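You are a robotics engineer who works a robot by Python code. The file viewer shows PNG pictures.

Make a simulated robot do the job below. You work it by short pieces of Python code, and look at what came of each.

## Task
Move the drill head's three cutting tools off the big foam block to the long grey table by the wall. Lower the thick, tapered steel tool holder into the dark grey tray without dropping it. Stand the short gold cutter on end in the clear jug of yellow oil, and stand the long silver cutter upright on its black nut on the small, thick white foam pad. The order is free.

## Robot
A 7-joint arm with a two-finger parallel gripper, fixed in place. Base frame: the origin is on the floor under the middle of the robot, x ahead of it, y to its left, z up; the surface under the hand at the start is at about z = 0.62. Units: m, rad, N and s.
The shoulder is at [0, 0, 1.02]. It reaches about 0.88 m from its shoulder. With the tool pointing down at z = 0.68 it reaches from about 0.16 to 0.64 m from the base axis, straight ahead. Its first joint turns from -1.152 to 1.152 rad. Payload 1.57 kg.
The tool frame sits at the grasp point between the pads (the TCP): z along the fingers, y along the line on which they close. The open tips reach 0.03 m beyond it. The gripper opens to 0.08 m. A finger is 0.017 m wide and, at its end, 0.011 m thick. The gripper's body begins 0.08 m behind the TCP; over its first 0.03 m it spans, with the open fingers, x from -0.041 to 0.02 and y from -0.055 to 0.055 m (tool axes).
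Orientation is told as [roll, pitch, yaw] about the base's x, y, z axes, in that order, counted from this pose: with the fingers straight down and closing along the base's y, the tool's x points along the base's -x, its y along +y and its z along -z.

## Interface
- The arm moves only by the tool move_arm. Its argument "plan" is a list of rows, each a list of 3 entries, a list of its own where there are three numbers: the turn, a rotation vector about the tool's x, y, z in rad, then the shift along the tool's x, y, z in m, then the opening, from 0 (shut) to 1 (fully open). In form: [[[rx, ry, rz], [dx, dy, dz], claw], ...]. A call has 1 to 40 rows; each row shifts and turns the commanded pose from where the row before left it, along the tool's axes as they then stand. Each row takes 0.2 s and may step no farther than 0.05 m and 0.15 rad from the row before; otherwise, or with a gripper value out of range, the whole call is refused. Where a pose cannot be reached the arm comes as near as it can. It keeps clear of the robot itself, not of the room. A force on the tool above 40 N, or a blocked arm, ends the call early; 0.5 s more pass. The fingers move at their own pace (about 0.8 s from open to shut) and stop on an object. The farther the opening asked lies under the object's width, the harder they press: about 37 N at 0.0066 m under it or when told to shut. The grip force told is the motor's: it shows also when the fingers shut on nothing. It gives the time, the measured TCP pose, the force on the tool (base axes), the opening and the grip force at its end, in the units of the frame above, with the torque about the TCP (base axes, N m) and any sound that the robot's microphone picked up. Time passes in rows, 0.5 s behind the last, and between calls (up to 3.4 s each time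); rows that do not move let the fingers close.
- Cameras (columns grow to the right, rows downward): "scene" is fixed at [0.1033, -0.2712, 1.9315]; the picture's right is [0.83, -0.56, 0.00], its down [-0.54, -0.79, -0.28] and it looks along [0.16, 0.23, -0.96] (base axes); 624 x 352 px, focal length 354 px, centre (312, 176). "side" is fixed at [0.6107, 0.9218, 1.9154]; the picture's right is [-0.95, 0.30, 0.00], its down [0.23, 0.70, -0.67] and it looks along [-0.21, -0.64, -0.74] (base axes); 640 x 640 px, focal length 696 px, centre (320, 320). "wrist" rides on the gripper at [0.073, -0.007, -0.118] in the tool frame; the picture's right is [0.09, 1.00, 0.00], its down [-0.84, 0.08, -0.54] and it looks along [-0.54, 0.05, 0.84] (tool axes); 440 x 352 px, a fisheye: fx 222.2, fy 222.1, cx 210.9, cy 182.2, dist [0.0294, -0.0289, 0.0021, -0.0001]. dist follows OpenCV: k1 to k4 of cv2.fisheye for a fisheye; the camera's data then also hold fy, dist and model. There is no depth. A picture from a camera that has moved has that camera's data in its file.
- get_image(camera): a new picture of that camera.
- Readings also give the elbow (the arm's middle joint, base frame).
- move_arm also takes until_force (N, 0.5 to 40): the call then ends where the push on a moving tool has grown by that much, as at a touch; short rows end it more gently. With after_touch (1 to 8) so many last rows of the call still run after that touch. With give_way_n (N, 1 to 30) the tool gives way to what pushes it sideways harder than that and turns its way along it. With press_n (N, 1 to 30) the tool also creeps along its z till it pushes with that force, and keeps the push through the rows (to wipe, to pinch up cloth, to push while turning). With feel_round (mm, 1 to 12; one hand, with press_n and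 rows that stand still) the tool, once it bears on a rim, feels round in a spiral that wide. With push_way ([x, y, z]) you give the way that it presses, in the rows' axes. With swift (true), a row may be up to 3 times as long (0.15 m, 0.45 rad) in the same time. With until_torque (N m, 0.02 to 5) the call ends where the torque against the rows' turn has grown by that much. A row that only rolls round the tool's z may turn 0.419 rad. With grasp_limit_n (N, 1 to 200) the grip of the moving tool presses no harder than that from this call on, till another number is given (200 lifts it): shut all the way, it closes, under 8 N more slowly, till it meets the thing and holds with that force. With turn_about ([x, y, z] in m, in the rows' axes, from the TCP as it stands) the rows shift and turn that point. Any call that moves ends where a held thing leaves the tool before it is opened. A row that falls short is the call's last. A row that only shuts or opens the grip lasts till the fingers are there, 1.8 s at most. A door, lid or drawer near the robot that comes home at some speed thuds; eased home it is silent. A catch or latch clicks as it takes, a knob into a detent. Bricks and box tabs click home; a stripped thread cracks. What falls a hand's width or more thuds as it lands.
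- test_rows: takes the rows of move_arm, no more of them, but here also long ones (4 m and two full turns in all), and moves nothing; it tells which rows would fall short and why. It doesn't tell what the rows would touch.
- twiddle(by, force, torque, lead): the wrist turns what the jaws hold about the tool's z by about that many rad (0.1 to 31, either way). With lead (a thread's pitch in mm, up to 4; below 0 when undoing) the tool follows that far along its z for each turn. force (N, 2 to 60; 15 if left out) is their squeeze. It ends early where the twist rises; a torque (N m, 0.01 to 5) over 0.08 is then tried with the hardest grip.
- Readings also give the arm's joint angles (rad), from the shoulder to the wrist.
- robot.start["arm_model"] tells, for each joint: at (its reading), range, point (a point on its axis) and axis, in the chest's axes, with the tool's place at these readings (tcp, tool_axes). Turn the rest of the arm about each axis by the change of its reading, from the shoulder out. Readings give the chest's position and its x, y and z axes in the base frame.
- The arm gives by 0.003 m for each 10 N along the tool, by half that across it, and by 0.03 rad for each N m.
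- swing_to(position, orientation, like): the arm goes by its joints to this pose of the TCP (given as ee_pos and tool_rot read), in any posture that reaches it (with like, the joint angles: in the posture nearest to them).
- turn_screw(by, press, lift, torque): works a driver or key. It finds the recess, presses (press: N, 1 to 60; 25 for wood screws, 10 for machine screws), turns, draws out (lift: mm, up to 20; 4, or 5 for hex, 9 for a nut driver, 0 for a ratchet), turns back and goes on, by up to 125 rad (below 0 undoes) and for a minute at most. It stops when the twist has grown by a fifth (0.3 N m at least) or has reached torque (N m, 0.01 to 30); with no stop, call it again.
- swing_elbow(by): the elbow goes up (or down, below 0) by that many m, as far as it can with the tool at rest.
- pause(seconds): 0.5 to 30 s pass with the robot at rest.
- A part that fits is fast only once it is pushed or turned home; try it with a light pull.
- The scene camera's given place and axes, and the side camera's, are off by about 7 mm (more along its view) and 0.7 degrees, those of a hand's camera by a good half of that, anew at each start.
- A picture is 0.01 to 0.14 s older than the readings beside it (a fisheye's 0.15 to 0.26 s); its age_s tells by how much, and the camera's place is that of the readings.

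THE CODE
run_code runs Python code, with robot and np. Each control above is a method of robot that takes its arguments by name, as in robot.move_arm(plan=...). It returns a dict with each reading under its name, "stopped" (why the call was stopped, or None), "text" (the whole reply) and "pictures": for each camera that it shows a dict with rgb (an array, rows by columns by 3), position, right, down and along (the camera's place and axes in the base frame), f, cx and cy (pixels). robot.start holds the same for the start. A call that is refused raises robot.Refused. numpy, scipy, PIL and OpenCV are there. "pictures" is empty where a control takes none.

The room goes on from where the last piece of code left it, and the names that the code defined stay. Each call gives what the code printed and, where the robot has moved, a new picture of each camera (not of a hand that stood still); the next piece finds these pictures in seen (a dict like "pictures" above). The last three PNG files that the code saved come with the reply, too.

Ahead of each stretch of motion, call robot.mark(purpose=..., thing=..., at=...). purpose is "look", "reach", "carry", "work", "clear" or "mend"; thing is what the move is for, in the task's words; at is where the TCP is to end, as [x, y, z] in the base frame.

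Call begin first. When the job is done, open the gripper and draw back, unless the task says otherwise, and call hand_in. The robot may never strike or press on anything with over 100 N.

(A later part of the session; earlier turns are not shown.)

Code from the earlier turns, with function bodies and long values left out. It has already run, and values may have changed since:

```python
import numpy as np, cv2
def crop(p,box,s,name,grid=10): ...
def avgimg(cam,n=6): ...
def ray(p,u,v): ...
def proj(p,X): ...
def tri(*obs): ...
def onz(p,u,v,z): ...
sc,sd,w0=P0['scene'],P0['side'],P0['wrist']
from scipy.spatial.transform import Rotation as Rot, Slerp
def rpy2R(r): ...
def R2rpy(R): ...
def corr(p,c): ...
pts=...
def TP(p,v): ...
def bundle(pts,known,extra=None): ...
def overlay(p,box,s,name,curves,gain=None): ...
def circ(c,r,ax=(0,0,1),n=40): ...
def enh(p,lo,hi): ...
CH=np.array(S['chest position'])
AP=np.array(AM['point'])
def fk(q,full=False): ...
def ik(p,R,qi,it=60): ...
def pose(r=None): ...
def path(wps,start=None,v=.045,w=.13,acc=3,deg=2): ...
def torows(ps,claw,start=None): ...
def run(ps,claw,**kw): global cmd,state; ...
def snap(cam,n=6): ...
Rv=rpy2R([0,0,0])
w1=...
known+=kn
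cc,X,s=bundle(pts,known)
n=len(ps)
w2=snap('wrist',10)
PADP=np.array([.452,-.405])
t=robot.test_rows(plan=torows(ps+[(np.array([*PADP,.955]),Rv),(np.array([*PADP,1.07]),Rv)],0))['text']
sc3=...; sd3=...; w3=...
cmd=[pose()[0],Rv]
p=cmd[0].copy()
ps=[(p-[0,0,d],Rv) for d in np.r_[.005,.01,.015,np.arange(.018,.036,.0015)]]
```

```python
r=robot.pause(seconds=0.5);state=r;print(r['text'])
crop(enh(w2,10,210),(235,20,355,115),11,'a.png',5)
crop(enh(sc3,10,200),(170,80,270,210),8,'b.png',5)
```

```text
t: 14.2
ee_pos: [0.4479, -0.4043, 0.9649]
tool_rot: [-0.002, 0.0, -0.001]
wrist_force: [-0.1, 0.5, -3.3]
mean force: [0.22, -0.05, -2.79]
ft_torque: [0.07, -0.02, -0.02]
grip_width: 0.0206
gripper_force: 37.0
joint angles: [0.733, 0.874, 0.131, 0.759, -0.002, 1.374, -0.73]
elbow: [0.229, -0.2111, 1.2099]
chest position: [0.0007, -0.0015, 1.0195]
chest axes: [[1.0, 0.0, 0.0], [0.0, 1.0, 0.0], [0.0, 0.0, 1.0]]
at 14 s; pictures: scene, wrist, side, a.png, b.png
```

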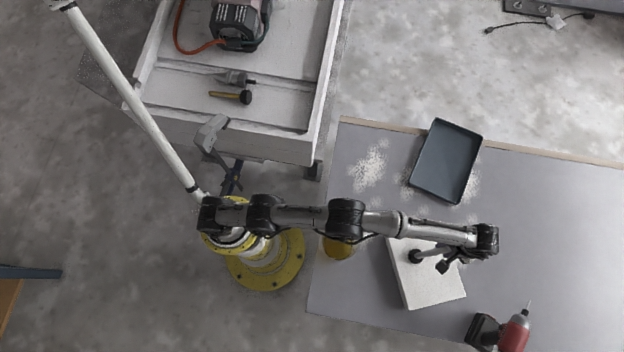

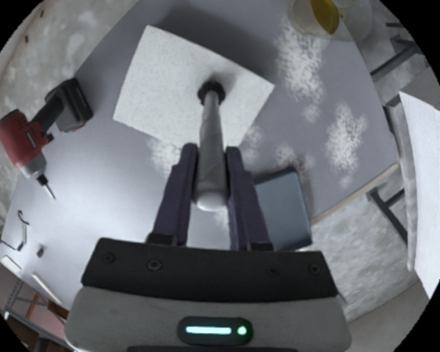

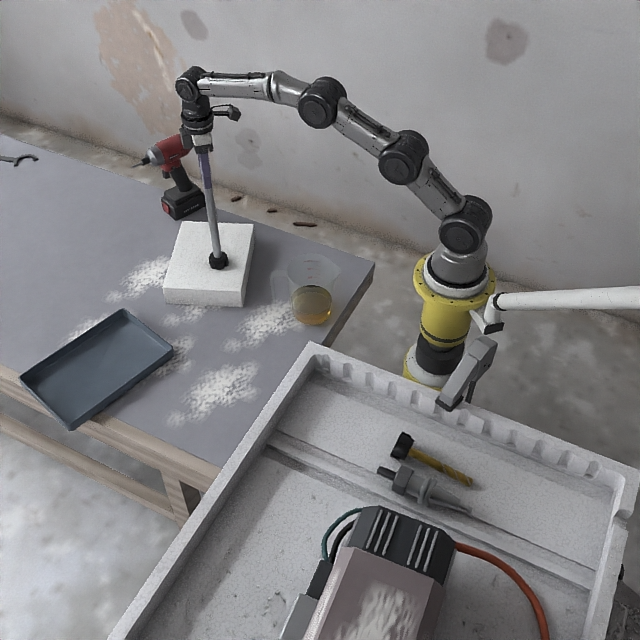

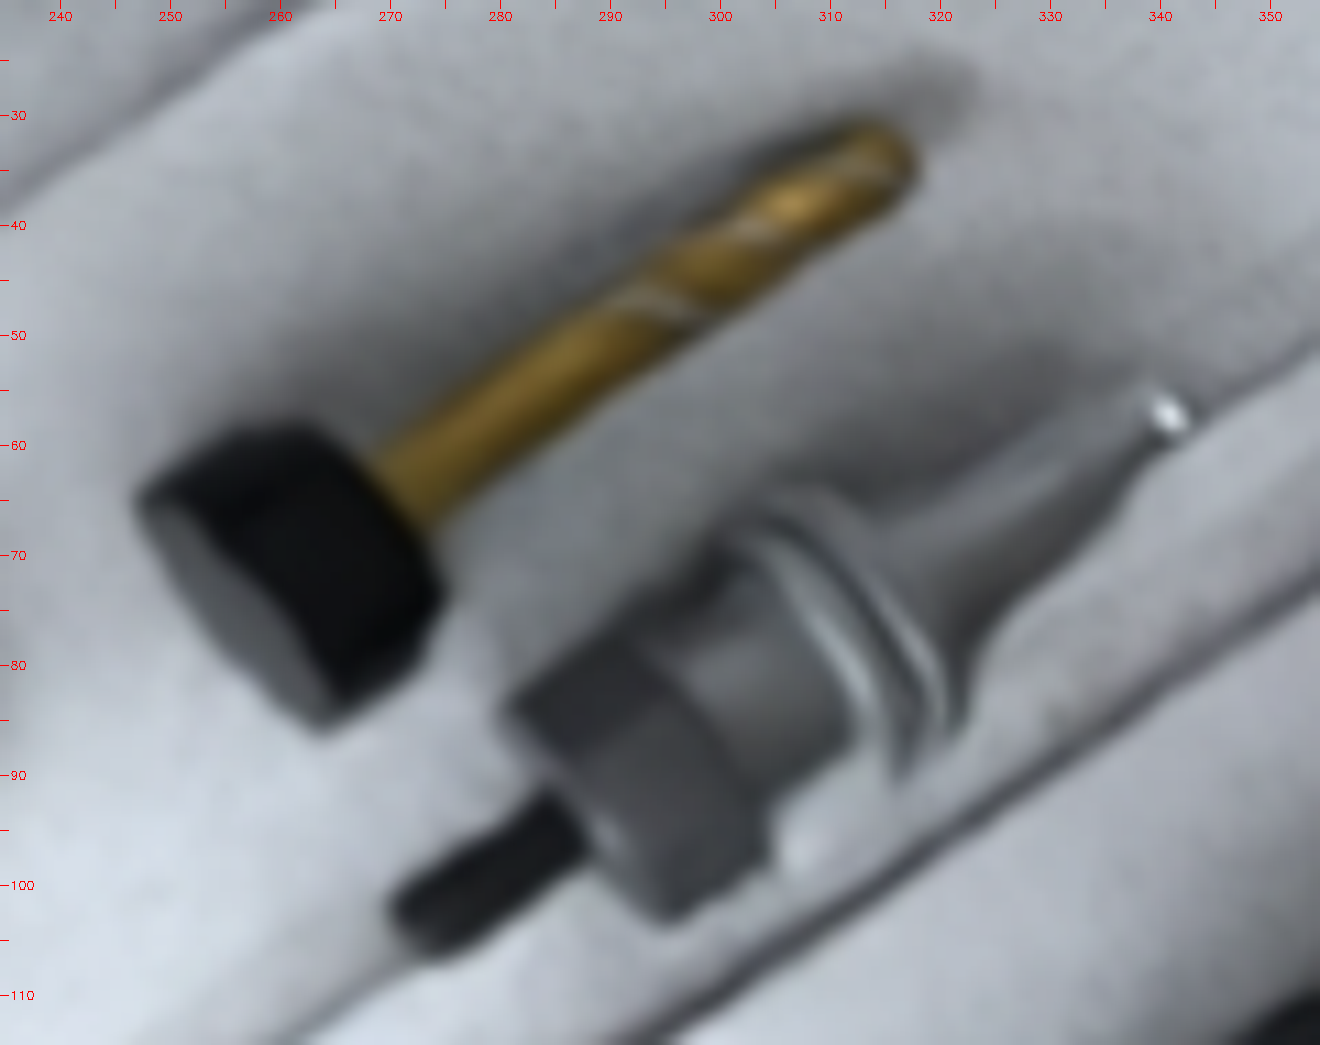

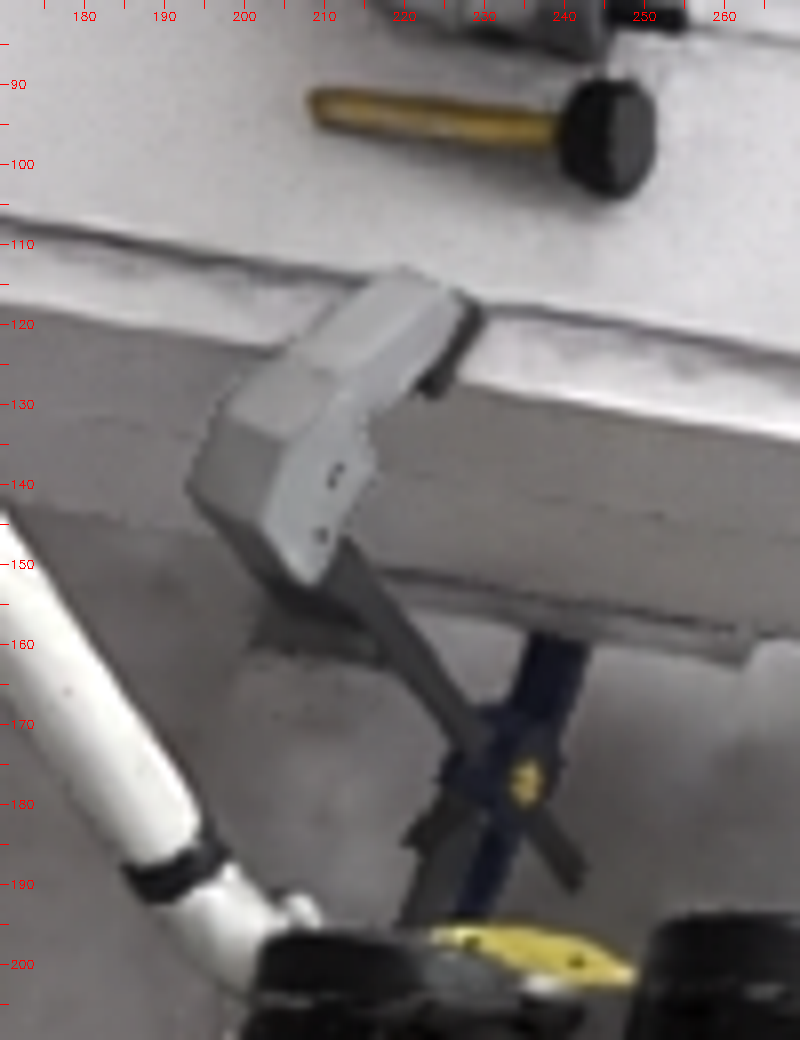

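```python
pts['hstub'].append((w2,272,104.3));pts['gtip'].append((w2,316.7,33));pts['gnut'].append((w2,261,72))
pts['hnut']=[(w2,293,90),(sd,402.5,480),(sc,241.7,79.3),(w1,280,82.3)]
pts['hfl']=[(w2,311.5,77),(sd,427,491.5),(sc,228.7,76.7),(w1,296,71)]
pts['htip']=[(w2,341,56.7),(sd,471,509.5),(w1,323,52.7)]
pts['padA'].append((w3,271.7,83.3));pts['padC'].append((w3,116,114.3));pts['T2'].append((w3,310.7,237.3))
cc,X,s=bundle(pts,known)
print(cc.reshape(3,6),s.cost)
for n in X: print(n,X[n],[ (proj(corr(p,cc),X[n])-[u,v]).round(1) for p,u,v in pts[n]])
ha=X['htip']-X['hstub'];HL=np.linalg.norm(ha);ha/=HL
print(HL,ha,np.degrees(np.arctan2(ha[1],ha[0])),(X['hnut']-X['hstub'])@ha,(X['hfl']-X['hstub'])@ha)
def Rgrip(az,pitch,roll=0):
    """tool x toward az (deg), fingers leaning toward az by pitch, rolled about az"""
    a=np.array([np.cos(np.radians(az)),np.sin(np.radians(az)),0]);Z=np.array([0,0,1.]);t=np.radians(pitch)
    z=a*np.sin(t)-Z*np.cos(t);x=a*np.cos(t)+Z*np.sin(t)
    return Rot.from_rotvec(a*np.radians(roll)).as_matrix()@np.stack([x,np.cross(z,x),z],1)
tu=X['T2']-X['T1']+X['T3']-X['T4'];tu[2]=0;tu/=np.linalg.norm(tu);tv=np.array([tu[1],-tu[0],0])
print(tu,np.linalg.norm(X['T2']-X['T1']),np.linalg.norm(X['T4']-X['T1']))
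L=np.linalg.norm(AP[2]-AP[1])+np.linalg.norm(AP[3]-AP[2])+np.linalg.norm(AP[5]-AP[3]);print('max',L)
for sg in(.045,.075,.097):
  for az in (30,10,-10):
    a=np.array([np.cos(np.radians(az)),np.sin(np.radians(az)),0])
    stub=X['T1']+.02*tu+(.055 if az==30 else .04 if az==10 else .03)*tv;stub[2]=.648
    G=stub+a*sg
    print(sg,az,G,[[round(np.linalg.norm(G-Rgrip(az,pt,rl)[:,2]*.233-CH),3) for pt in(25,35,45)] for rl in (0,-12)])
```

```text
[[ 0.0091  0.0002 -0.0144  0.0041 -0.0036 -0.0038]
 [-0.0009  0.002   0.0045  0.0083  0.0012 -0.0066]
 [ 0.0039  0.0013 -0.006   0.0058 -0.0048 -0.0005]] 42.95905157200375
padA [ 0.4173 -0.2912  0.6761] [array([-0.2,  0.7]), array([-0.2, -0.3]), array([ 1. , -0.2]), array([0.7, 1. ]), array([-0.3, -0.2])]
padB [ 0.6006 -0.3628  0.6759] [array([-0.6,  0.2]), array([-0.2,  0. ]), array([ 0.2, -0.1]), array([-0.6,  0.6])]
padC [ 0.5063 -0.6028  0.6759] [array([-0.2, -0.6]), array([0.3, 0. ]), array([-0. , -0.5]), array([-0.5,  0.5])]
padD [ 0.3218 -0.5301  0.676 ] [array([ 0.5, -0.3]), array([ 0.1, -0. ]), array([-0. , -0.5]), array([0. , 0.1])]
padAb [ 0.4174 -0.2925  0.617 ] [array([0.3, 0.1]), array([-0.7, -0.2]), array([ 0.4, -0.6]), array([ 0.1, -0.3])]
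T1 [ 0.6064 -0.1877  0.6431] [array([0.2, 0. ]), array([1.2, 0.1]), array([-0.3,  1.8])]
T2 [ 0.8629 -0.0378  0.6435] [array([0.1, 0.5]), array([-0.3, -0.2]), array([ 0.8, -0.2]), array([-0. , -0.2])]
T3 [ 0.963  -0.2077  0.6441] [array([ 0.1, -0.4]), array([0.2, 0.4]), array([-0.9, -0.1])]
T4 [ 0.7058 -0.3585  0.6427] [array([ 0.1, -0.2]), array([ 0.1, -0.1])]
tabc [ 0.0343 -0.3435  0.6162] [array([-0.5, -0.2]), array([-0.2,  0.2]), array([-1.1, -0.1])]
stop [0.3174 0.2649 1.1393] [array([0.4, 0.1]), array([ 0. , -0.1]), array([ 0.1, -0.1])]
snut [0.3164 0.2642 0.8489] [array([-0.2, -0.2]), array([ 0., -0.]), array([-0.2,  0. ])]
gtip [0.1703 0.4395 0.8324] [array([-0.1, -0.6]), array([0.4, 0. ]), array([-0.2,  0.5]), array([-0.4, -0.3])]
gnut [0.2635 0.3434 0.8493] [array([-0.1, -0.2]), array([-0.7,  0.6]), array([1.2, 0.5]), array([-0.4, -0.3]), array([-0.3, -1.1])]
hstub [0.3196 0.3735 0.848 ] [array([-0.1,  0.2]), array([-0., -0.]), array([0.2, 0.3]), array([-0.1, -0.1])]
blk [0.3496 0.0748 0.8712] [array([ 0. , -0.1]), array([-0.1,  0.1]), array([ 0.1, -0.1])]
blkb [0.3489 0.0747 0.6179] [array([0. , 0.1]), array([0.1, 0. ])]
hnut [0.2869 0.4065 0.8496] [array([-0.2, -0.1]), array([ 0.4, -0. ]), array([-0.1,  0.1]), array([-0. ,  0.7])]
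hfl [0.2556 0.4384 0.8479] [array([ 0.2, -0.3]), array([ 0.1, -0.1]), array([0.3, 0.8]), array([0.2, 0.7])]
htip [0.2002 0.4915 0.8481] [array([ 0.8, -1. ]), array([-0.3,  0.1]), array([-0.6,  0.6])]
0.16787673077279008 [-0.7112  0.703   0.0009] 135.32956421049005 0.04651163954063918 0.0911661934001903
[0.863  0.5051 0.    ] 0.29705377215420237 0.19758582013468717
max 0.6636730015036991
0.045 30 [ 0.6904 -0.2025  0.648 ] [[np.float64(0.674), np.float64(0.659), np.float64(0.65)], [np.float64(0.642), np.float64(0.629), np.float64(0.624)]]
0.045 10 [ 0.6882 -0.2043  0.648 ] [[np.float64(0.65), np.float64(0.627), np.float64(0.61)], [np.float64(0.631), np.float64(0.609), np.float64(0.594)]]
0.045 -10 [ 0.6831 -0.2113  0.648 ] [[np.float64(0.637), np.float64(0.609), np.float64(0.588)], [np.float64(0.633), np.float64(0.606), np.float64(0.585)]]
0.075 30 [ 0.7164 -0.1875  0.648 ] [[np.float64(0.692), np.float64(0.676), np.float64(0.666)], [np.float64(0.661), np.float64(0.647), np.float64(0.641)]]
0.075 10 [ 0.7177 -0.1991  0.648 ] [[np.float64(0.675), np.float64(0.651), np.float64(0.634)], [np.float64(0.657), np.float64(0.634), np.float64(0.618)]]
0.075 -10 [ 0.7127 -0.2165  0.648 ] [[np.float64(0.666), np.float64(0.637), np.float64(0.616)], [np.float64(0.662), np.float64(0.634), np.float64(0.613)]]
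0.097 30 [ 0.7354 -0.1765  0.648 ] [[np.float64(0.706), np.float64(0.689), np.float64(0.678)], [np.float64(0.675), np.float64(0.66), np.float64(0.653)]]
0.097 10 [ 0.7394 -0.1952  0.648 ] [[np.float64(0.694), np.float64(0.67), np.float64(0.652)], [np.float64(0.676), np.float64(0.653), np.float64(0.637)]]
0.097 -10 [ 0.7343 -0.2203  0.648 ] [[np.float64(0.687), np.float64(0.658), np.float64(0.637)], [np.float64(0.684), np.float64(0.655), np.float64(0.634)]]
at 14 s; pictures: none, as the robot has not moved
```

```python
SC,SD,W0,W1,W2=[corr(p,cc) for p in(sc3,sd3,w0,w1,w2)]
hb=np.array([ha[1],-ha[0],0]);F=X['hfl']
def lat(p,uv,z):
    Y=onz(p,*uv,z)-F;return round(Y@ha,3),round(Y@hb,4)
for z in(.823,.833,.843):
    print('z',z)
    for nm,p,l in[('w2 l1',W2,[(260,114),(343,58.5),(354,51.5)]),('sc l1',SC,[(200,73.5),(259,83),(310,92)]),('sd l1',SD,[(320,449),(368,471),(485,521.5)]),('w2 l2',W2,[(293,114),(320,97),(354,72.5)]),('sc l2',SC,[(200,63.5),(256,72.3),(290,77.5)]),('sd l2',SD,[(320,468),(368,490),(420,516)])]:
        print(nm,np.array([lat(p,uv,z) for uv in l]).tolist())
print('motor corner',tri((SD,378,505),(W1,308,142),(SC,254,33)),tri((SD,452,534),(W1,371,120),(SC,212,17)))
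crop(enh(SD,60,200),(250,400,640,640),3,'a.png')
PH=42
Rh=Rgrip(135.3,PH);Gh=np.array([.2558,.4378,.8485])-Rh[:,2]*.012
p=pose()[0]
for az in(10,0,-10):
    Rt=Rgrip(az,PH);a=np.array([np.cos(np.radians(az)),np.sin(np.radians(az)),0])
    Gt=X['T1']+.025*tu+.045*tv+.091*a;Gt[2]=.648;Tt=Gt-Rt[:,2]*.012
    seq=[(p+[0,0,.09],Rv),(np.array([.4,0,1.05]),Rgrip(160,15)),(Gh+[0.02,-.02,.07],Rh),(Gh,Rh),(Gh+[0,0,.12],Rh),(np.array([.55,.15,.97]),Rgrip(75,PH)),(Tt+[0,0,.1],Rt),(Tt-[0,0,.005],Rt)]
    print(az,Gt,robot.test_rows(plan=torows(seq,1))['text'])
    q=np.array(state['joint angles']);st=cmd
    for w in seq:
        for pp,RR in path([w],start=st): q,e=ik(pp,RR,q)
        st=w;print('  ',q.round(2),round(e,4))
```

```text
z 0.823
w2 l1 [[-0.12, 0.0095], [0.088, 0.0137], [0.121, 0.0143]]
sc l1 [[0.113, 0.0114], [-0.099, 0.0113], [-0.281, 0.0082]]
sd l1 [[-0.206, -0.006], [-0.11, -0.0041], [0.105, -0.005]]
w2 l2 [[-0.066, 0.0497], [0.001, 0.0532], [0.097, 0.0517]]
sc l2 [[0.124, 0.0505], [-0.079, 0.051], [-0.201, 0.0518]]
sd l2 [[-0.189, 0.0288], [-0.095, 0.0299], [0.003, 0.0348]]
z 0.833
w2 l1 [[-0.12, 0.006], [0.084, 0.0101], [0.115, 0.0107]]
sc l1 [[0.109, 0.0058], [-0.102, 0.0057], [-0.282, 0.0026]]
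sd l1 [[-0.203, -0.0006], [-0.108, 0.0013], [0.105, 0.0004]]
w2 l2 [[-0.067, 0.0453], [-0.002, 0.0486], [0.092, 0.0471]]
sc l2 [[0.119, 0.0446], [-0.082, 0.045], [-0.203, 0.0458]]
sd l2 [[-0.186, 0.0339], [-0.093, 0.0351], [0.004, 0.0399]]
z 0.843
w2 l1 [[-0.119, 0.0025], [0.079, 0.0065], [0.109, 0.007]]
sc l1 [[0.104, 0.0001], [-0.105, 0.0], [-0.283, -0.0031]]
sd l1 [[-0.201, 0.0049], [-0.106, 0.0069], [0.105, 0.0059]]
w2 l2 [[-0.068, 0.0407], [-0.005, 0.044], [0.087, 0.0425]]
sc l2 [[0.115, 0.0386], [-0.085, 0.039], [-0.205, 0.0398]]
sd l2 [[-0.184, 0.0392], [-0.092, 0.0402], [0.005, 0.045]]
motor corner (array([0.3807, 0.4698, 0.9394]), [array([-10.4,  -1.9]), array([4.5, 1. ]), array([-3.1,  2.9])]) (array([0.2994, 0.5675, 0.9785]), [array([-5.3, -0. ]), array([2.6, 0.4]), array([-1.1,  1.5])])
10 [ 0.7403 -0.1981  0.648 ] every row is in reach
   [ 0.73  0.97 -0.04  0.53 -0.    1.69 -0.73] 0.0
   [0.04 0.28 0.27 1.38 0.08 1.46 0.29] 0.0
   [-0.68  0.53  0.41  1.36  0.83  1.11  0.97] 0.0
   [-0.73  0.62  0.48  1.35  0.93  0.99  0.86] 0.0
   [-0.73  0.47  0.35  1.37  0.82  1.16  1.09] 0.0
   [-0.02  0.54  0.33  1.3   0.9   0.96  1.31] 0.0
   [0.36 1.36 0.08 0.71 0.83 0.48 1.95] 0.0
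   [ 0.36  1.73 -0.04  0.41  0.78  0.51  2.02] 0.0
0 [ 0.7417 -0.2139  0.648 ] every row is in reach
   [ 0.73  0.97 -0.04  0.53 -0.    1.69 -0.73] 0.0
   [0.04 0.28 0.27 1.38 0.08 1.46 0.29] 0.0
   [-0.68  0.53  0.41  1.36  0.83  1.11  0.97] 0.0
   [-0.73  0.62  0.48  1.35  0.93  0.99  0.86] 0.0
   [-0.73  0.47  0.35  1.37  0.82  1.16  1.09] 0.0
   [-0.02  0.54  0.33  1.3   0.9   0.96  1.31] 0.0
   [0.35 1.36 0.02 0.8  0.74 0.34 2.17] 0.0001
   [ 0.35  1.69 -0.05  0.52  0.71  0.36  2.2 ] 0.0001
-10 [ 0.7403 -0.2297  0.648 ] every row is in reach
   [ 0.73  0.97 -0.04  0.53 -0.    1.69 -0.73] 0.0
   [0.04 0.28 0.27 1.38 0.08 1.46 0.29] 0.0
   [-0.68  0.53  0.41  1.36  0.83  1.11  0.97] 0.0
   [-0.73  0.62  0.48  1.35  0.93  0.99  0.86] 0.0
   [-0.73  0.47  0.35  1.37  0.82  1.16  1.09] 0.0
   [-0.02  0.54  0.33  1.3   0.9   0.96  1.31] 0.0
   [ 0.33  1.41 -0.11  0.9   0.46  0.24  2.57] 0.0
   [ 0.33  1.71 -0.12  0.61  0.45  0.24  2.58] 0.0001
at 14 s; pictures: scene, wrist, side, a.png
```

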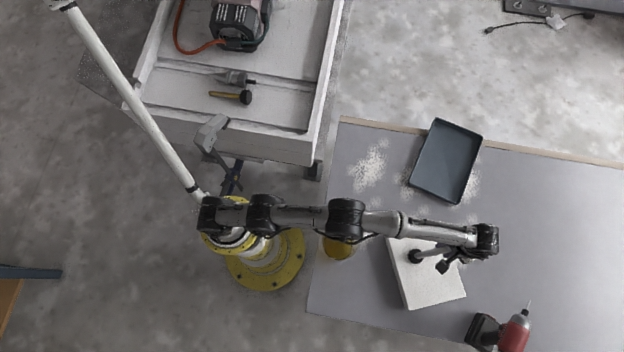

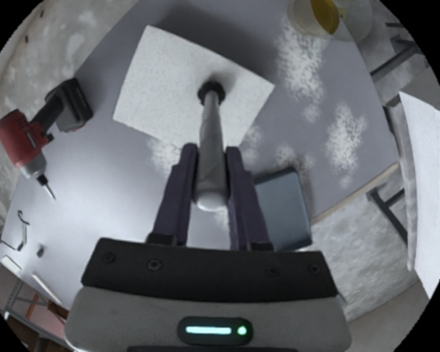

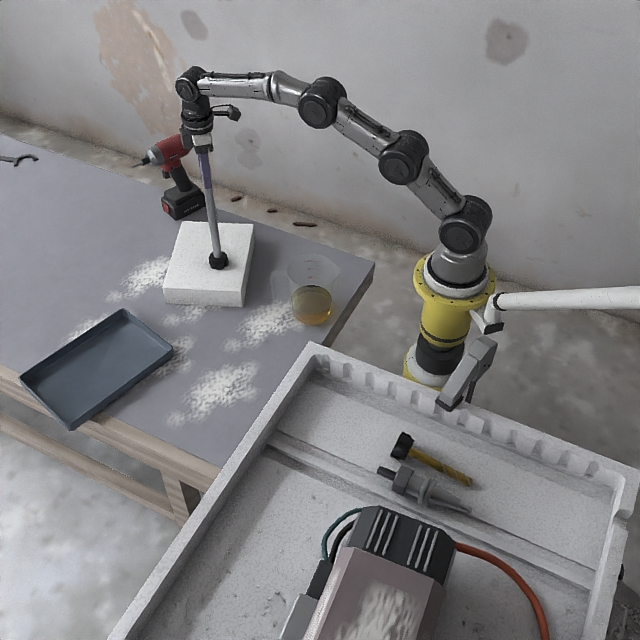

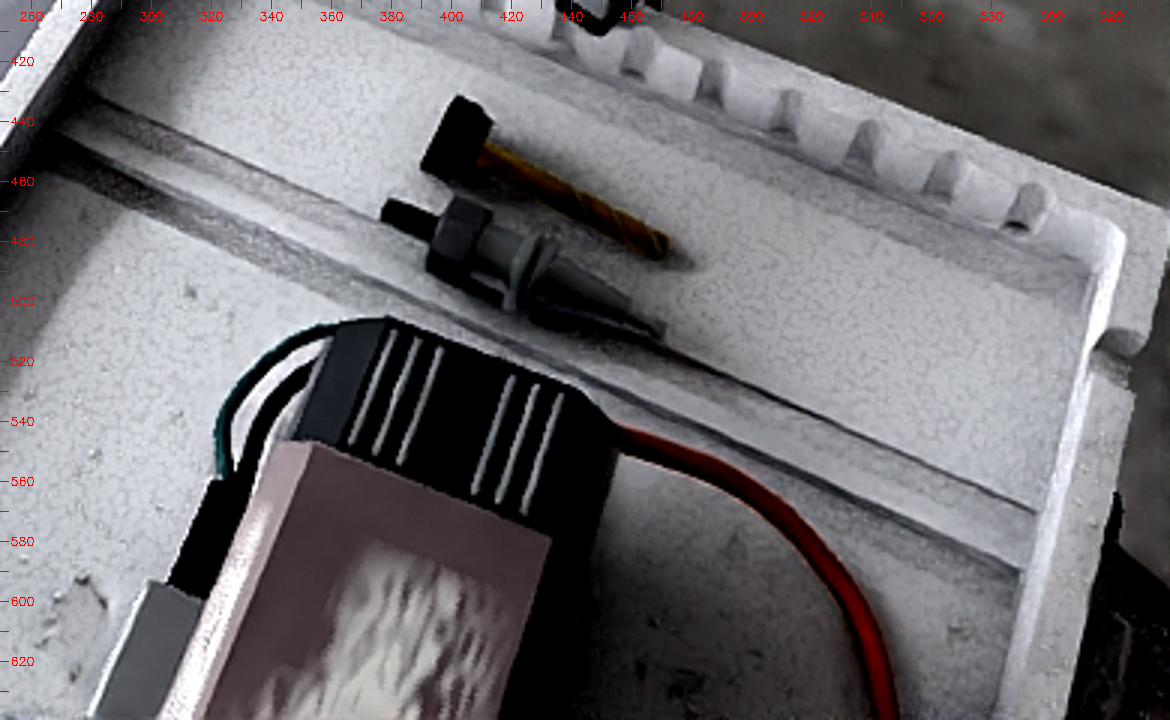

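```python
p=pose()[0];cmd=[p,Rv]
robot.mark(purpose='clear',thing='long silver cutter',at=(p+[0,0,.085]).tolist())
up=path([(p+[0,0,.085],Rv)],v=.03,acc=2)
run([(p,Rv)]*4+up,[.3,.4,.55,.75]+[.87]*len(up))
pre=Gh+np.array([.02,-.02,.06])
ps=path([(p+[-.005,.1,.11],Rv),([.39,0,1.07],Rgrip(160,15)),([.31,.33,1.0],Rh),(pre,Rh)])
t=robot.test_rows(plan=torows(ps,.87))['text'];print(t)
if t.startswith('every') and not state['stopped'] and pose()[0][2]>1.04:
    robot.mark(purpose='reach',thing='thick, tapered steel tool holder',at=Gh.tolist())
    run(ps,.87)
    w4,sd4=snap('wrist',8),snap('side')
    def hmodel(F,a): return [circ(F+a*(s_-.091),r_,a) for s_,r_ in[(0,.007),(.035,.025),(.058,.025),(.086,.026),(.096,.026),(.168,.006)]]
    overlay(corr(w4,cc),(90,20,330,260),5,'a.png',hmodel(F,ha))
```

```text
t: 16.3
ee_pos: [0.4487, -0.4034, 1.0493]
tool_rot: [-0.004, -0.002, -0.001]
wrist_force: [-0.2, -0.2, -0.2]
ft_torque: [-0.03, -0.02, 0.02]
grip_width: 0.0695
gripper_force: 0.0
joint angles: [0.733, 0.955, -0.026, 0.548, 0.0, 1.66, -0.731]
elbow: [0.2374, -0.211, 1.2142]
joints allow a turn about the tool's z of: [3.665, -2.269]
chest position: [0.0007, -0.0015, 1.0195]
chest axes: [[1.0, 0.0, 0.0], [0.0, 1.0, 0.0], [0.0, 0.0, 1.0]]
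  err [ 0.0008  0.0009 -0.0006] [-0.004 -0.002 -0.001] stopped None rows 8
every row is in reach
t: 21.2
ee_pos: [0.2829, 0.4142, 0.9165]
tool_rot: [-0.005, 0.731, -0.782]
wrist_force: [0.4, 1.2, 0.0]
ft_torque: [0.01, 0.03, 0.01]
grip_width: 0.0695
gripper_force: 0.0
joint angles: [-0.675, 0.546, 0.424, 1.351, 0.836, 1.105, 0.955]
elbow: [0.2061, 0.1647, 1.2596]
joints allow a turn about the tool's z of: [2.094, -4.014]
chest position: [0.0007, -0.0015, 1.0195]
chest axes: [[1.0, 0.0, 0.0], [0.0, 1.0, 0.0], [0.0, 0.0, 1.0]]
  err [ 0.0014  0.002  -0.0009] [-0.0041  0.0012  0.0015] stopped None rows 22
at 21 s; pictures: scene, wrist, side, a.png
```

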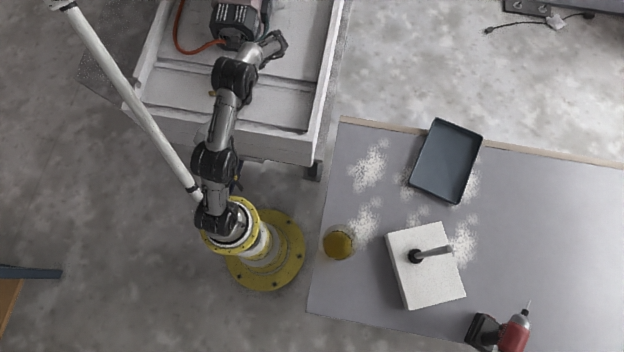

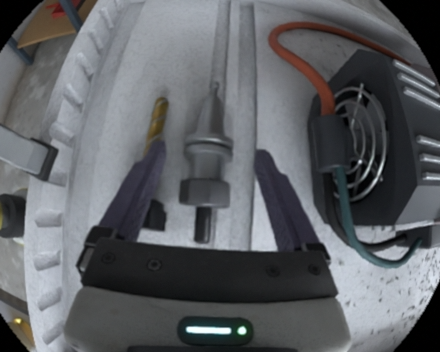

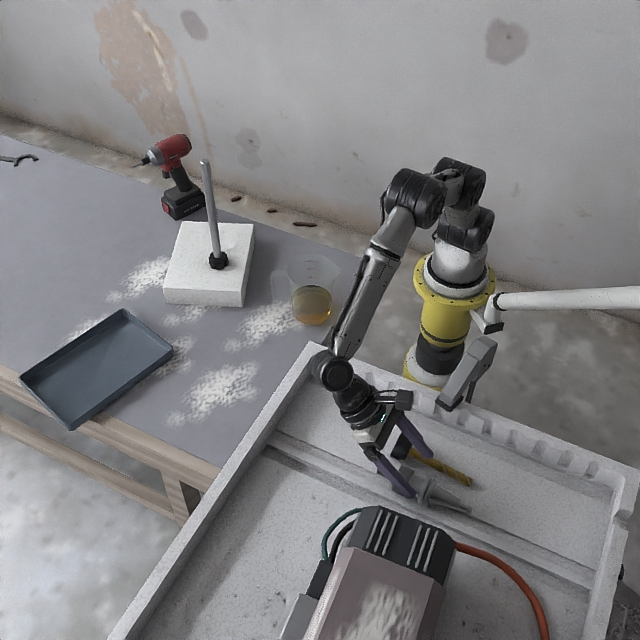

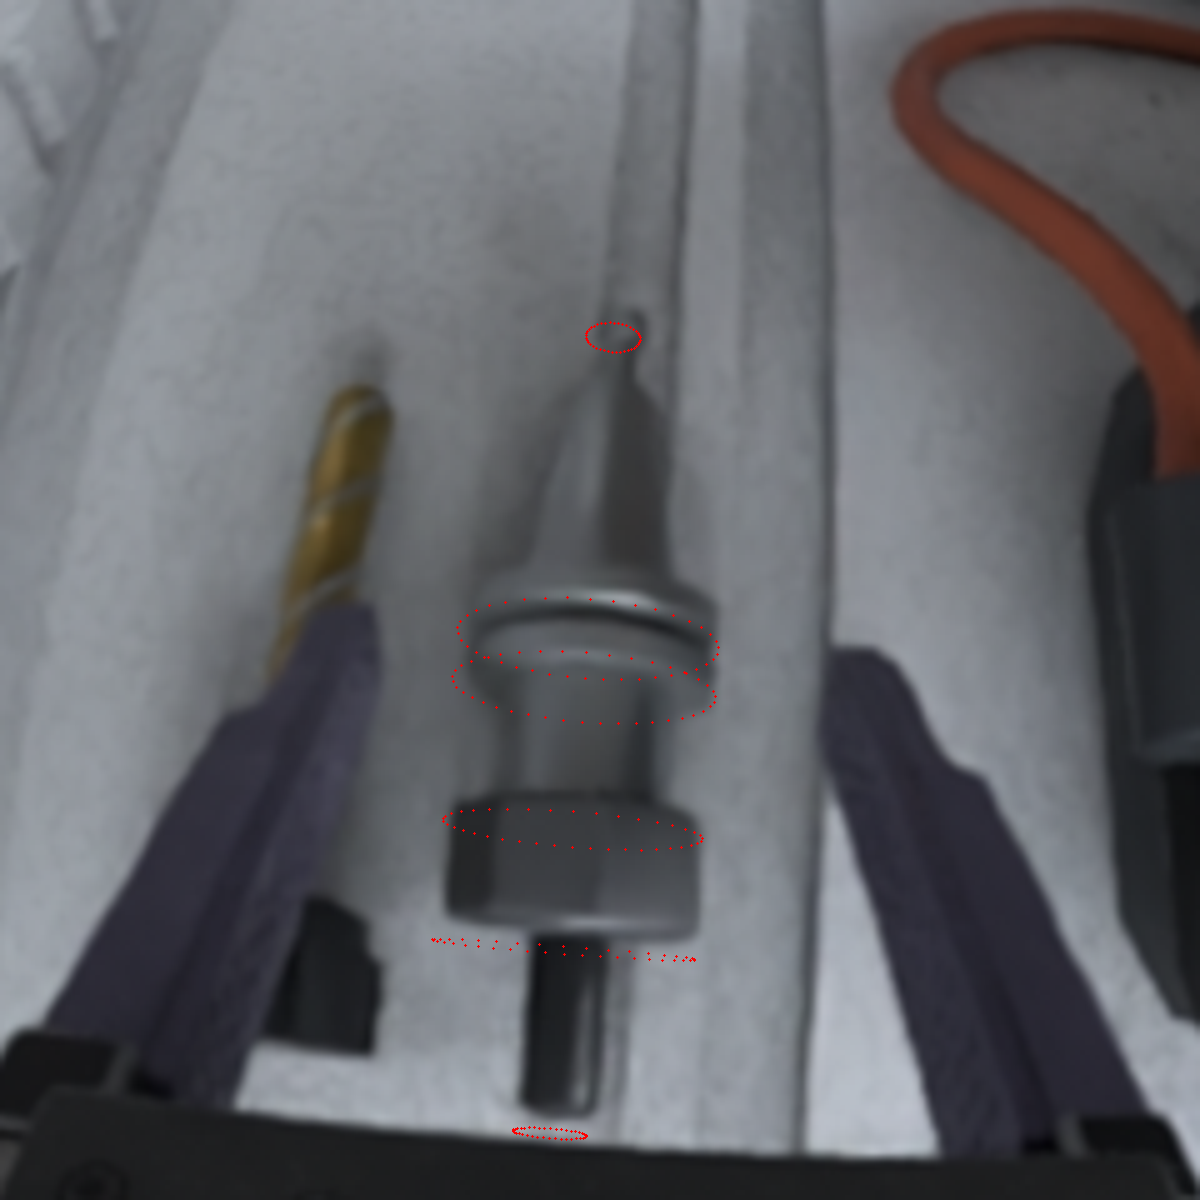

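```python
for n,uv in dict(hstub=(201.5,242.1),hnut=(204.3,193.1),hfl=(208.1,147.9),htip=(213.9,83.1),gtip=(161.9,99.1)).items(): pts[n].append((w4,*uv))
cc,X,s=bundle(pts,known)
print(cc.reshape(3,6),s.cost)
for n in X: print(n,X[n],[ (proj(corr(p,cc),X[n])-[u,v]).round(1).tolist() for p,u,v in pts[n]])
for p,Y,u,v,s_ in known: print(p['cam'],proj(corr(p,cc),Y)-[u,v])
def fingers(p,w):
    out=[]
    for sg in(1,-1):
        for x in(.0085,-.0085):
            for y in(w/2,w/2+.011): out.append([TP(p,[x,sg*y,z]) for z in np.linspace(0,.03,7)])
    return [np.array(o) for o in out]
overlay(corr(sd4,cc),(370,410,490,520),9,'a.png',fingers(w4,.0695))
overlay(corr(w4,cc),(120,110,300,240),6,'b.png',fingers(w4,.0695))
```

```text
[[ 0.0076 -0.0021 -0.0131  0.0081 -0.0052 -0.0036]
 [ 0.0008  0.0036  0.0113  0.0113  0.0012 -0.0071]
 [ 0.0042  0.001  -0.0093 -0.0001 -0.0059 -0.0004]] 53.873837791567155
padA [ 0.4178 -0.2882  0.6765] [[-0.2, 0.7], [-0.2, -0.1], [1.2, -0.3], [0.6, 1.1], [-0.5, -0.2]]
padB [ 0.6015 -0.3603  0.6764] [[-0.6, 0.2], [-0.2, 0.1], [0.2, -0.1], [-0.8, 0.8]]
padC [ 0.5069 -0.6007  0.6763] [[-0.0, -0.4], [0.3, -0.1], [-0.1, -0.5], [-0.2, 0.5]]
padD [ 0.322  -0.5272  0.6764] [[0.4, -0.3], [0.1, 0.0], [0.0, -0.5], [-0.3, 0.2]]
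padAb [ 0.4179 -0.2895  0.6174] [[0.2, 0.1], [-0.7, -0.1], [0.5, -0.6], [-0.1, -0.3]]
T1 [ 0.6073 -0.1844  0.6449] [[0.2, -0.0], [1.1, 0.0], [-0.2, 1.7]]
T2 [ 0.8645 -0.034   0.646 ] [[0.1, 0.3], [-0.5, -0.2], [0.9, -0.2], [-0.2, -0.6]]
T3 [ 0.9645 -0.2044  0.6458] [[0.1, -0.4], [0.2, 0.4], [-0.8, -0.2]]
T4 [ 0.7067 -0.3552  0.6441] [[0.1, -0.3], [0.1, -0.2]]
tabc [ 0.0343 -0.3403  0.6166] [[-0.7, -0.2], [-0.3, 0.3], [-1.4, -0.1]]
stop [0.3177 0.266  1.1415] [[0.7, 0.3], [-0.2, -0.4], [0.4, -0.1]]
snut [0.3169 0.2678 0.852 ] [[-0.3, -0.5], [0.1, -0.1], [-0.4, 0.0]]
gtip [0.1703 0.4434 0.8342] [[-0.1, -0.6], [0.4, 0.3], [-0.0, 0.6], [-0.1, 0.0], [-0.5, 0.2]]
gnut [0.2638 0.3463 0.852 ] [[-0.1, -0.3], [-0.8, 0.3], [0.5, 0.3], [-0.3, -0.2], [0.0, -0.9]]
hstub [0.3204 0.3769 0.8497] [[0.0, 0.2], [-0.2, 0.2], [0.3, 0.4], [0.2, 0.0], [-0.4, 0.0]]
blk [0.35   0.0776 0.8735] [[0.1, -0.2], [-0.2, 0.1], [0.3, 0.0]]
blkb [0.3493 0.0778 0.6224] [[0.0, 0.0], [0.0, 0.0]]
hnut [0.2869 0.4096 0.8515] [[-0.1, -0.2], [0.5, -0.1], [-0.1, 0.3], [-0.0, 0.5], [0.1, 0.2]]
hfl [0.2552 0.4418 0.8504] [[0.5, -0.5], [0.5, -0.3], [0.1, 0.8], [0.3, 0.4], [0.2, 0.5]]
htip [0.2007 0.4958 0.8516] [[1.5, -0.5], [-0.2, 0.2], [-0.2, 0.9], [-0.5, 0.2]]
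side [-0.0362 -0.1354]
side [-0.1599  0.0812]
wrist [-0.0679 -0.7121]
wrist [-3.0427 -0.997 ]
scene [0.7789 0.5445]
side [-0.1746  0.168 ]
side [-0.0533 -0.1092]
wrist [ 1.5893 -2.2059]
wrist [-0.6573 -2.8956]
at 21 s; pictures: a.png, b.png
```

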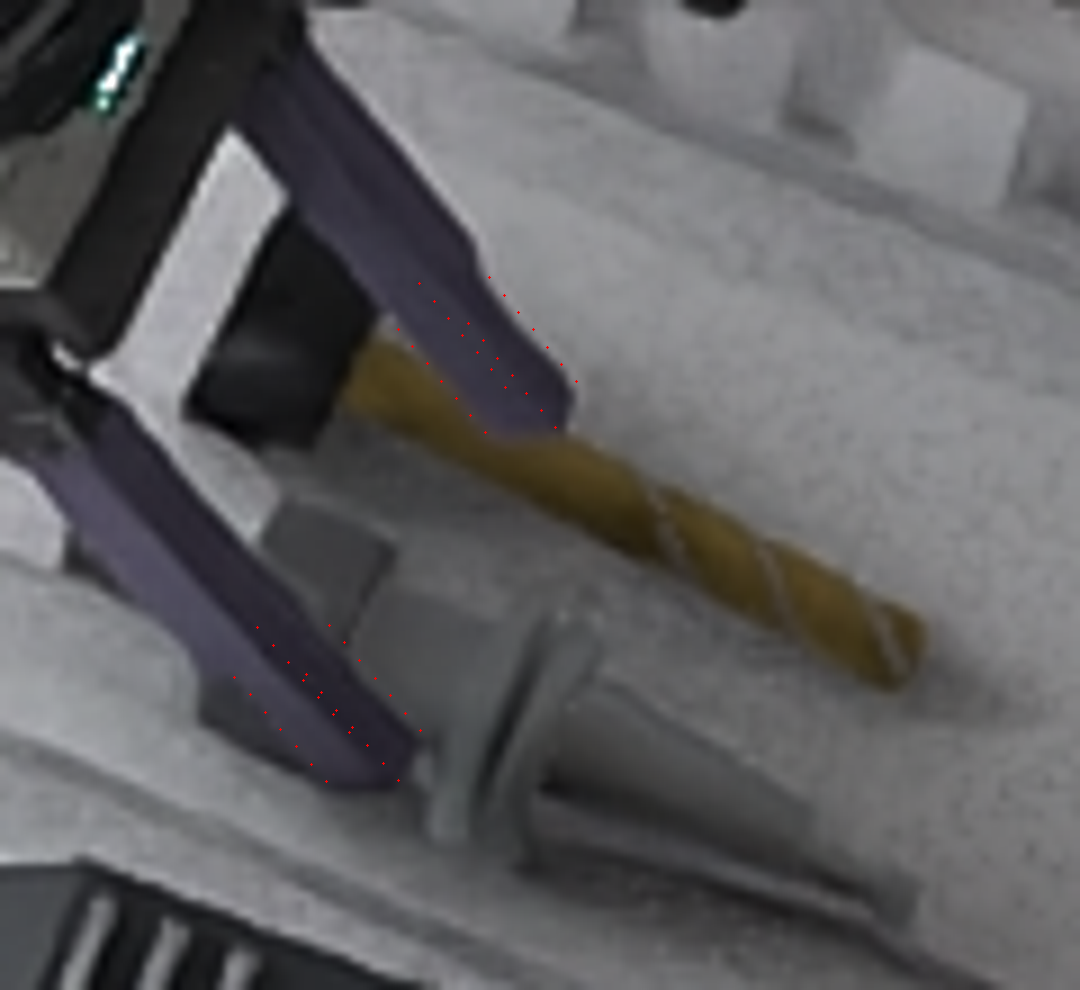

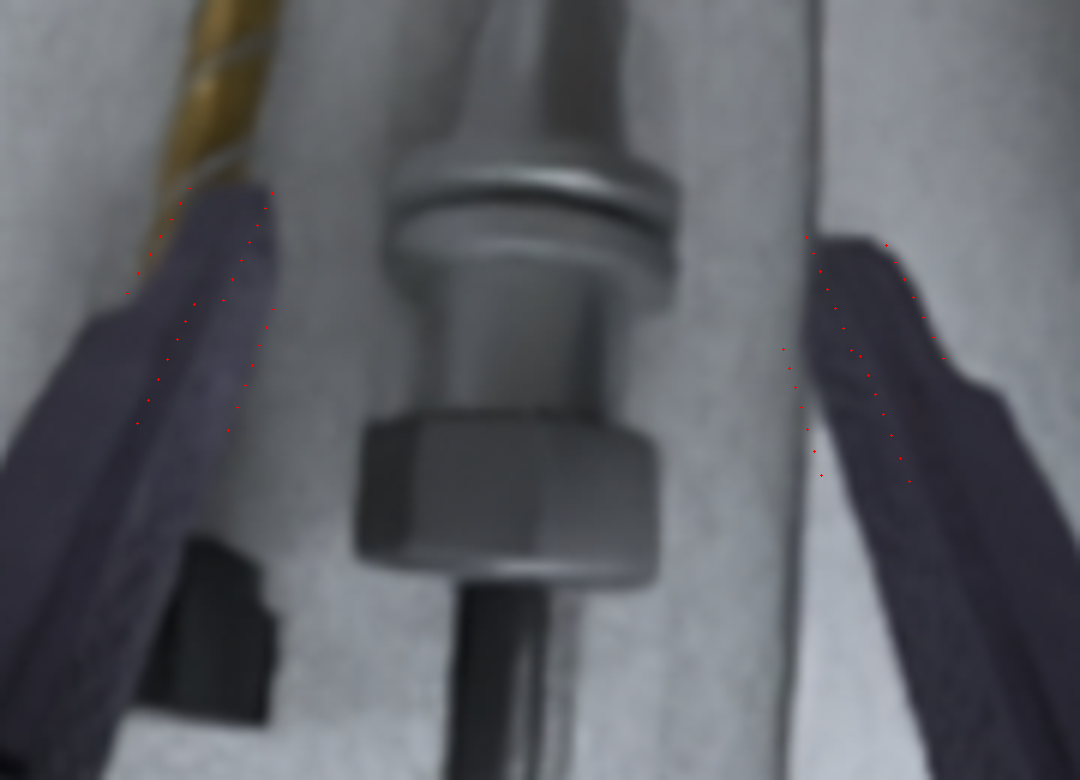

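```python
F=np.array([.2553,.4408,.8495]);Gh=F-Rh[:,2]*.012
ps=path([(Gh,Rh)],v=.02,acc=2)
r=run(ps,.85)
if not r['stopped']:
    r=run([tuple(cmd)]*4,[.7,.6,0,0])
    w5,sd5=snap('wrist'),snap('side')
    crop(w5,(110,80,330,280),5,'a.png');crop(sd5,(360,410,490,530),8,'b.png')
```

```text
t: 22.6
ee_pos: [0.263, 0.4364, 0.857]
tool_rot: [-0.005, 0.731, -0.782]
wrist_force: [0.2, -0.6, 0.4]
ft_torque: [0.03, 0.05, 0.02]
grip_width: 0.0695
gripper_force: 0.0
joint angles: [-0.735, 0.632, 0.482, 1.328, 0.918, 0.995, 0.878]
elbow: [0.2143, 0.1905, 1.2257]
joints allow a turn about the tool's z of: [2.094, -4.014]
chest position: [0.0007, -0.0015, 1.0195]
chest axes: [[1.0, 0.0, 0.0], [0.0, 1.0, 0.0], [0.0, 0.0, 1.0]]
  err [ 0.002   0.0012 -0.0014] [-0.0041  0.0012  0.0015] stopped None rows 5
t: 24.9
ee_pos: [0.2621, 0.4362, 0.8569]
tool_rot: [-0.003, 0.732, -0.781]
wrist_force: [0.6, 0.0, -1.7]
mean force: [-0.04, -0.38, 0.02]
ft_torque: [0.07, 0.0, 0.01]
grip_width: 0.0492
gripper_force: 36.4
joint angles: [-0.735, 0.63, 0.483, 1.332, 0.922, 0.993, 0.873]
elbow: [0.2143, 0.1905, 1.2257]
joints allow a turn about the tool's z of: [2.094, -4.014]
chest position: [0.0007, -0.0014, 1.0195]
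chest axes: [[1.0, 0.0, 0.0], [0.0, 1.0, -0.0001], [0.0, 0.0001, 1.0]]
  err [ 0.0011  0.001  -0.0015] [-0.0023  0.0008  0.0012] stopped None rows 4
at 25 s; pictures: scene, wrist, side, a.png, b.png
```

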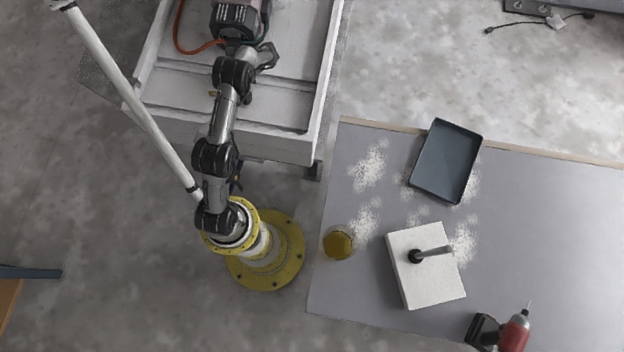

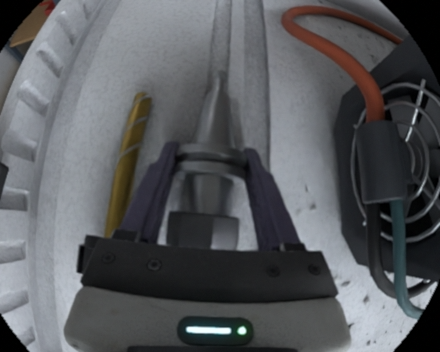

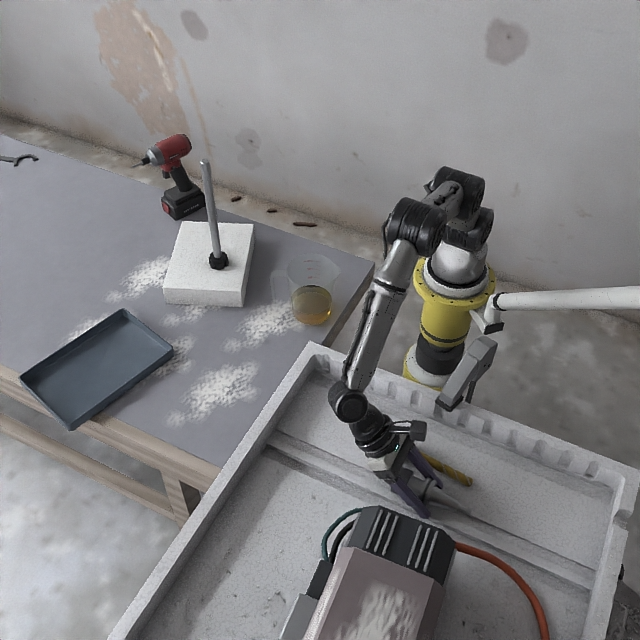

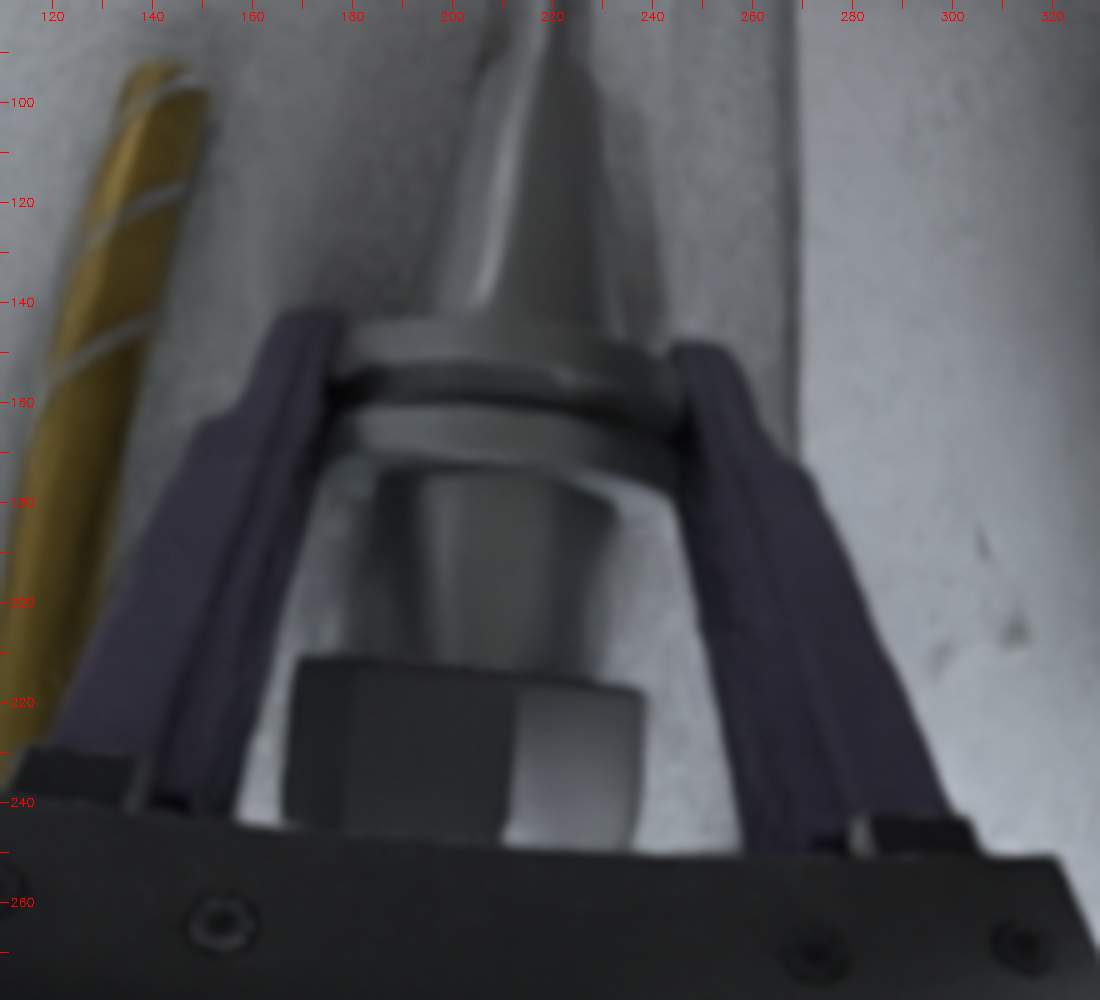

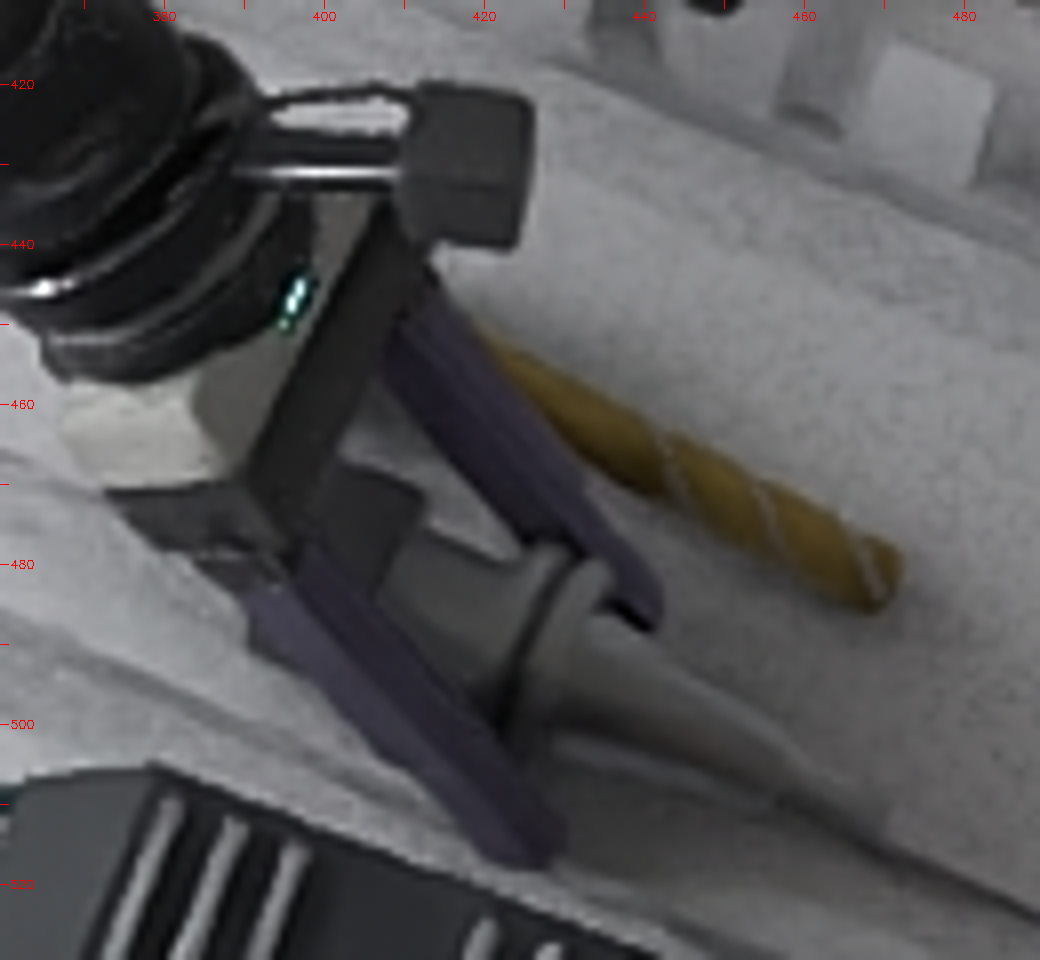

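```python
AZ=8;Rt=Rgrip(AZ,PH);ta=np.array([np.cos(np.radians(AZ)),np.sin(np.radians(AZ)),0])
T1=np.array([.6067,-.1865,.644])
Gt=T1+.028*tu+.055*tv+.091*ta;Gt[2]=.648;Tt=Gt-Rt[:,2]*.011;print(Tt)
robot.mark(purpose='carry',thing='thick, tapered steel tool holder',at=Tt.tolist())
cmd=[pose()[0],Rh]
ps=path([(cmd[0]+[0,0,.06],Rh)],v=.02,acc=3)
r=run(ps,0)
w6,sd6=snap('wrist'),snap('side')
crop(w6,(110,80,330,280),5,'a.png');crop(sd6,(360,390,490,510),8,'b.png')
```

```text
[ 0.7415 -0.2082  0.6562]
t: 26.9
ee_pos: [0.2642, 0.435, 0.9161]
tool_rot: [-0.003, 0.733, -0.782]
wrist_force: [0.8, 0.4, -6.2]
ft_torque: [0.03, 0.07, 0.01]
grip_width: 0.0492
gripper_force: 36.4
joint angles: [-0.731, 0.541, 0.428, 1.358, 0.866, 1.07, 0.979]
elbow: [0.1966, 0.1771, 1.2633]
joints allow a turn about the tool's z of: [1.92, -4.189]
chest position: [0.0007, -0.0014, 1.0195]
chest axes: [[1.0, 0.0, 0.0], [0.0, 1.0, -0.0001], [0.0, 0.0001, 1.0]]
  err [ 0.0021 -0.0012 -0.0008] [-0.0016  0.0015  0.0002] stopped None rows 6
at 27 s; pictures: scene, wrist, side, a.png, b.png
```

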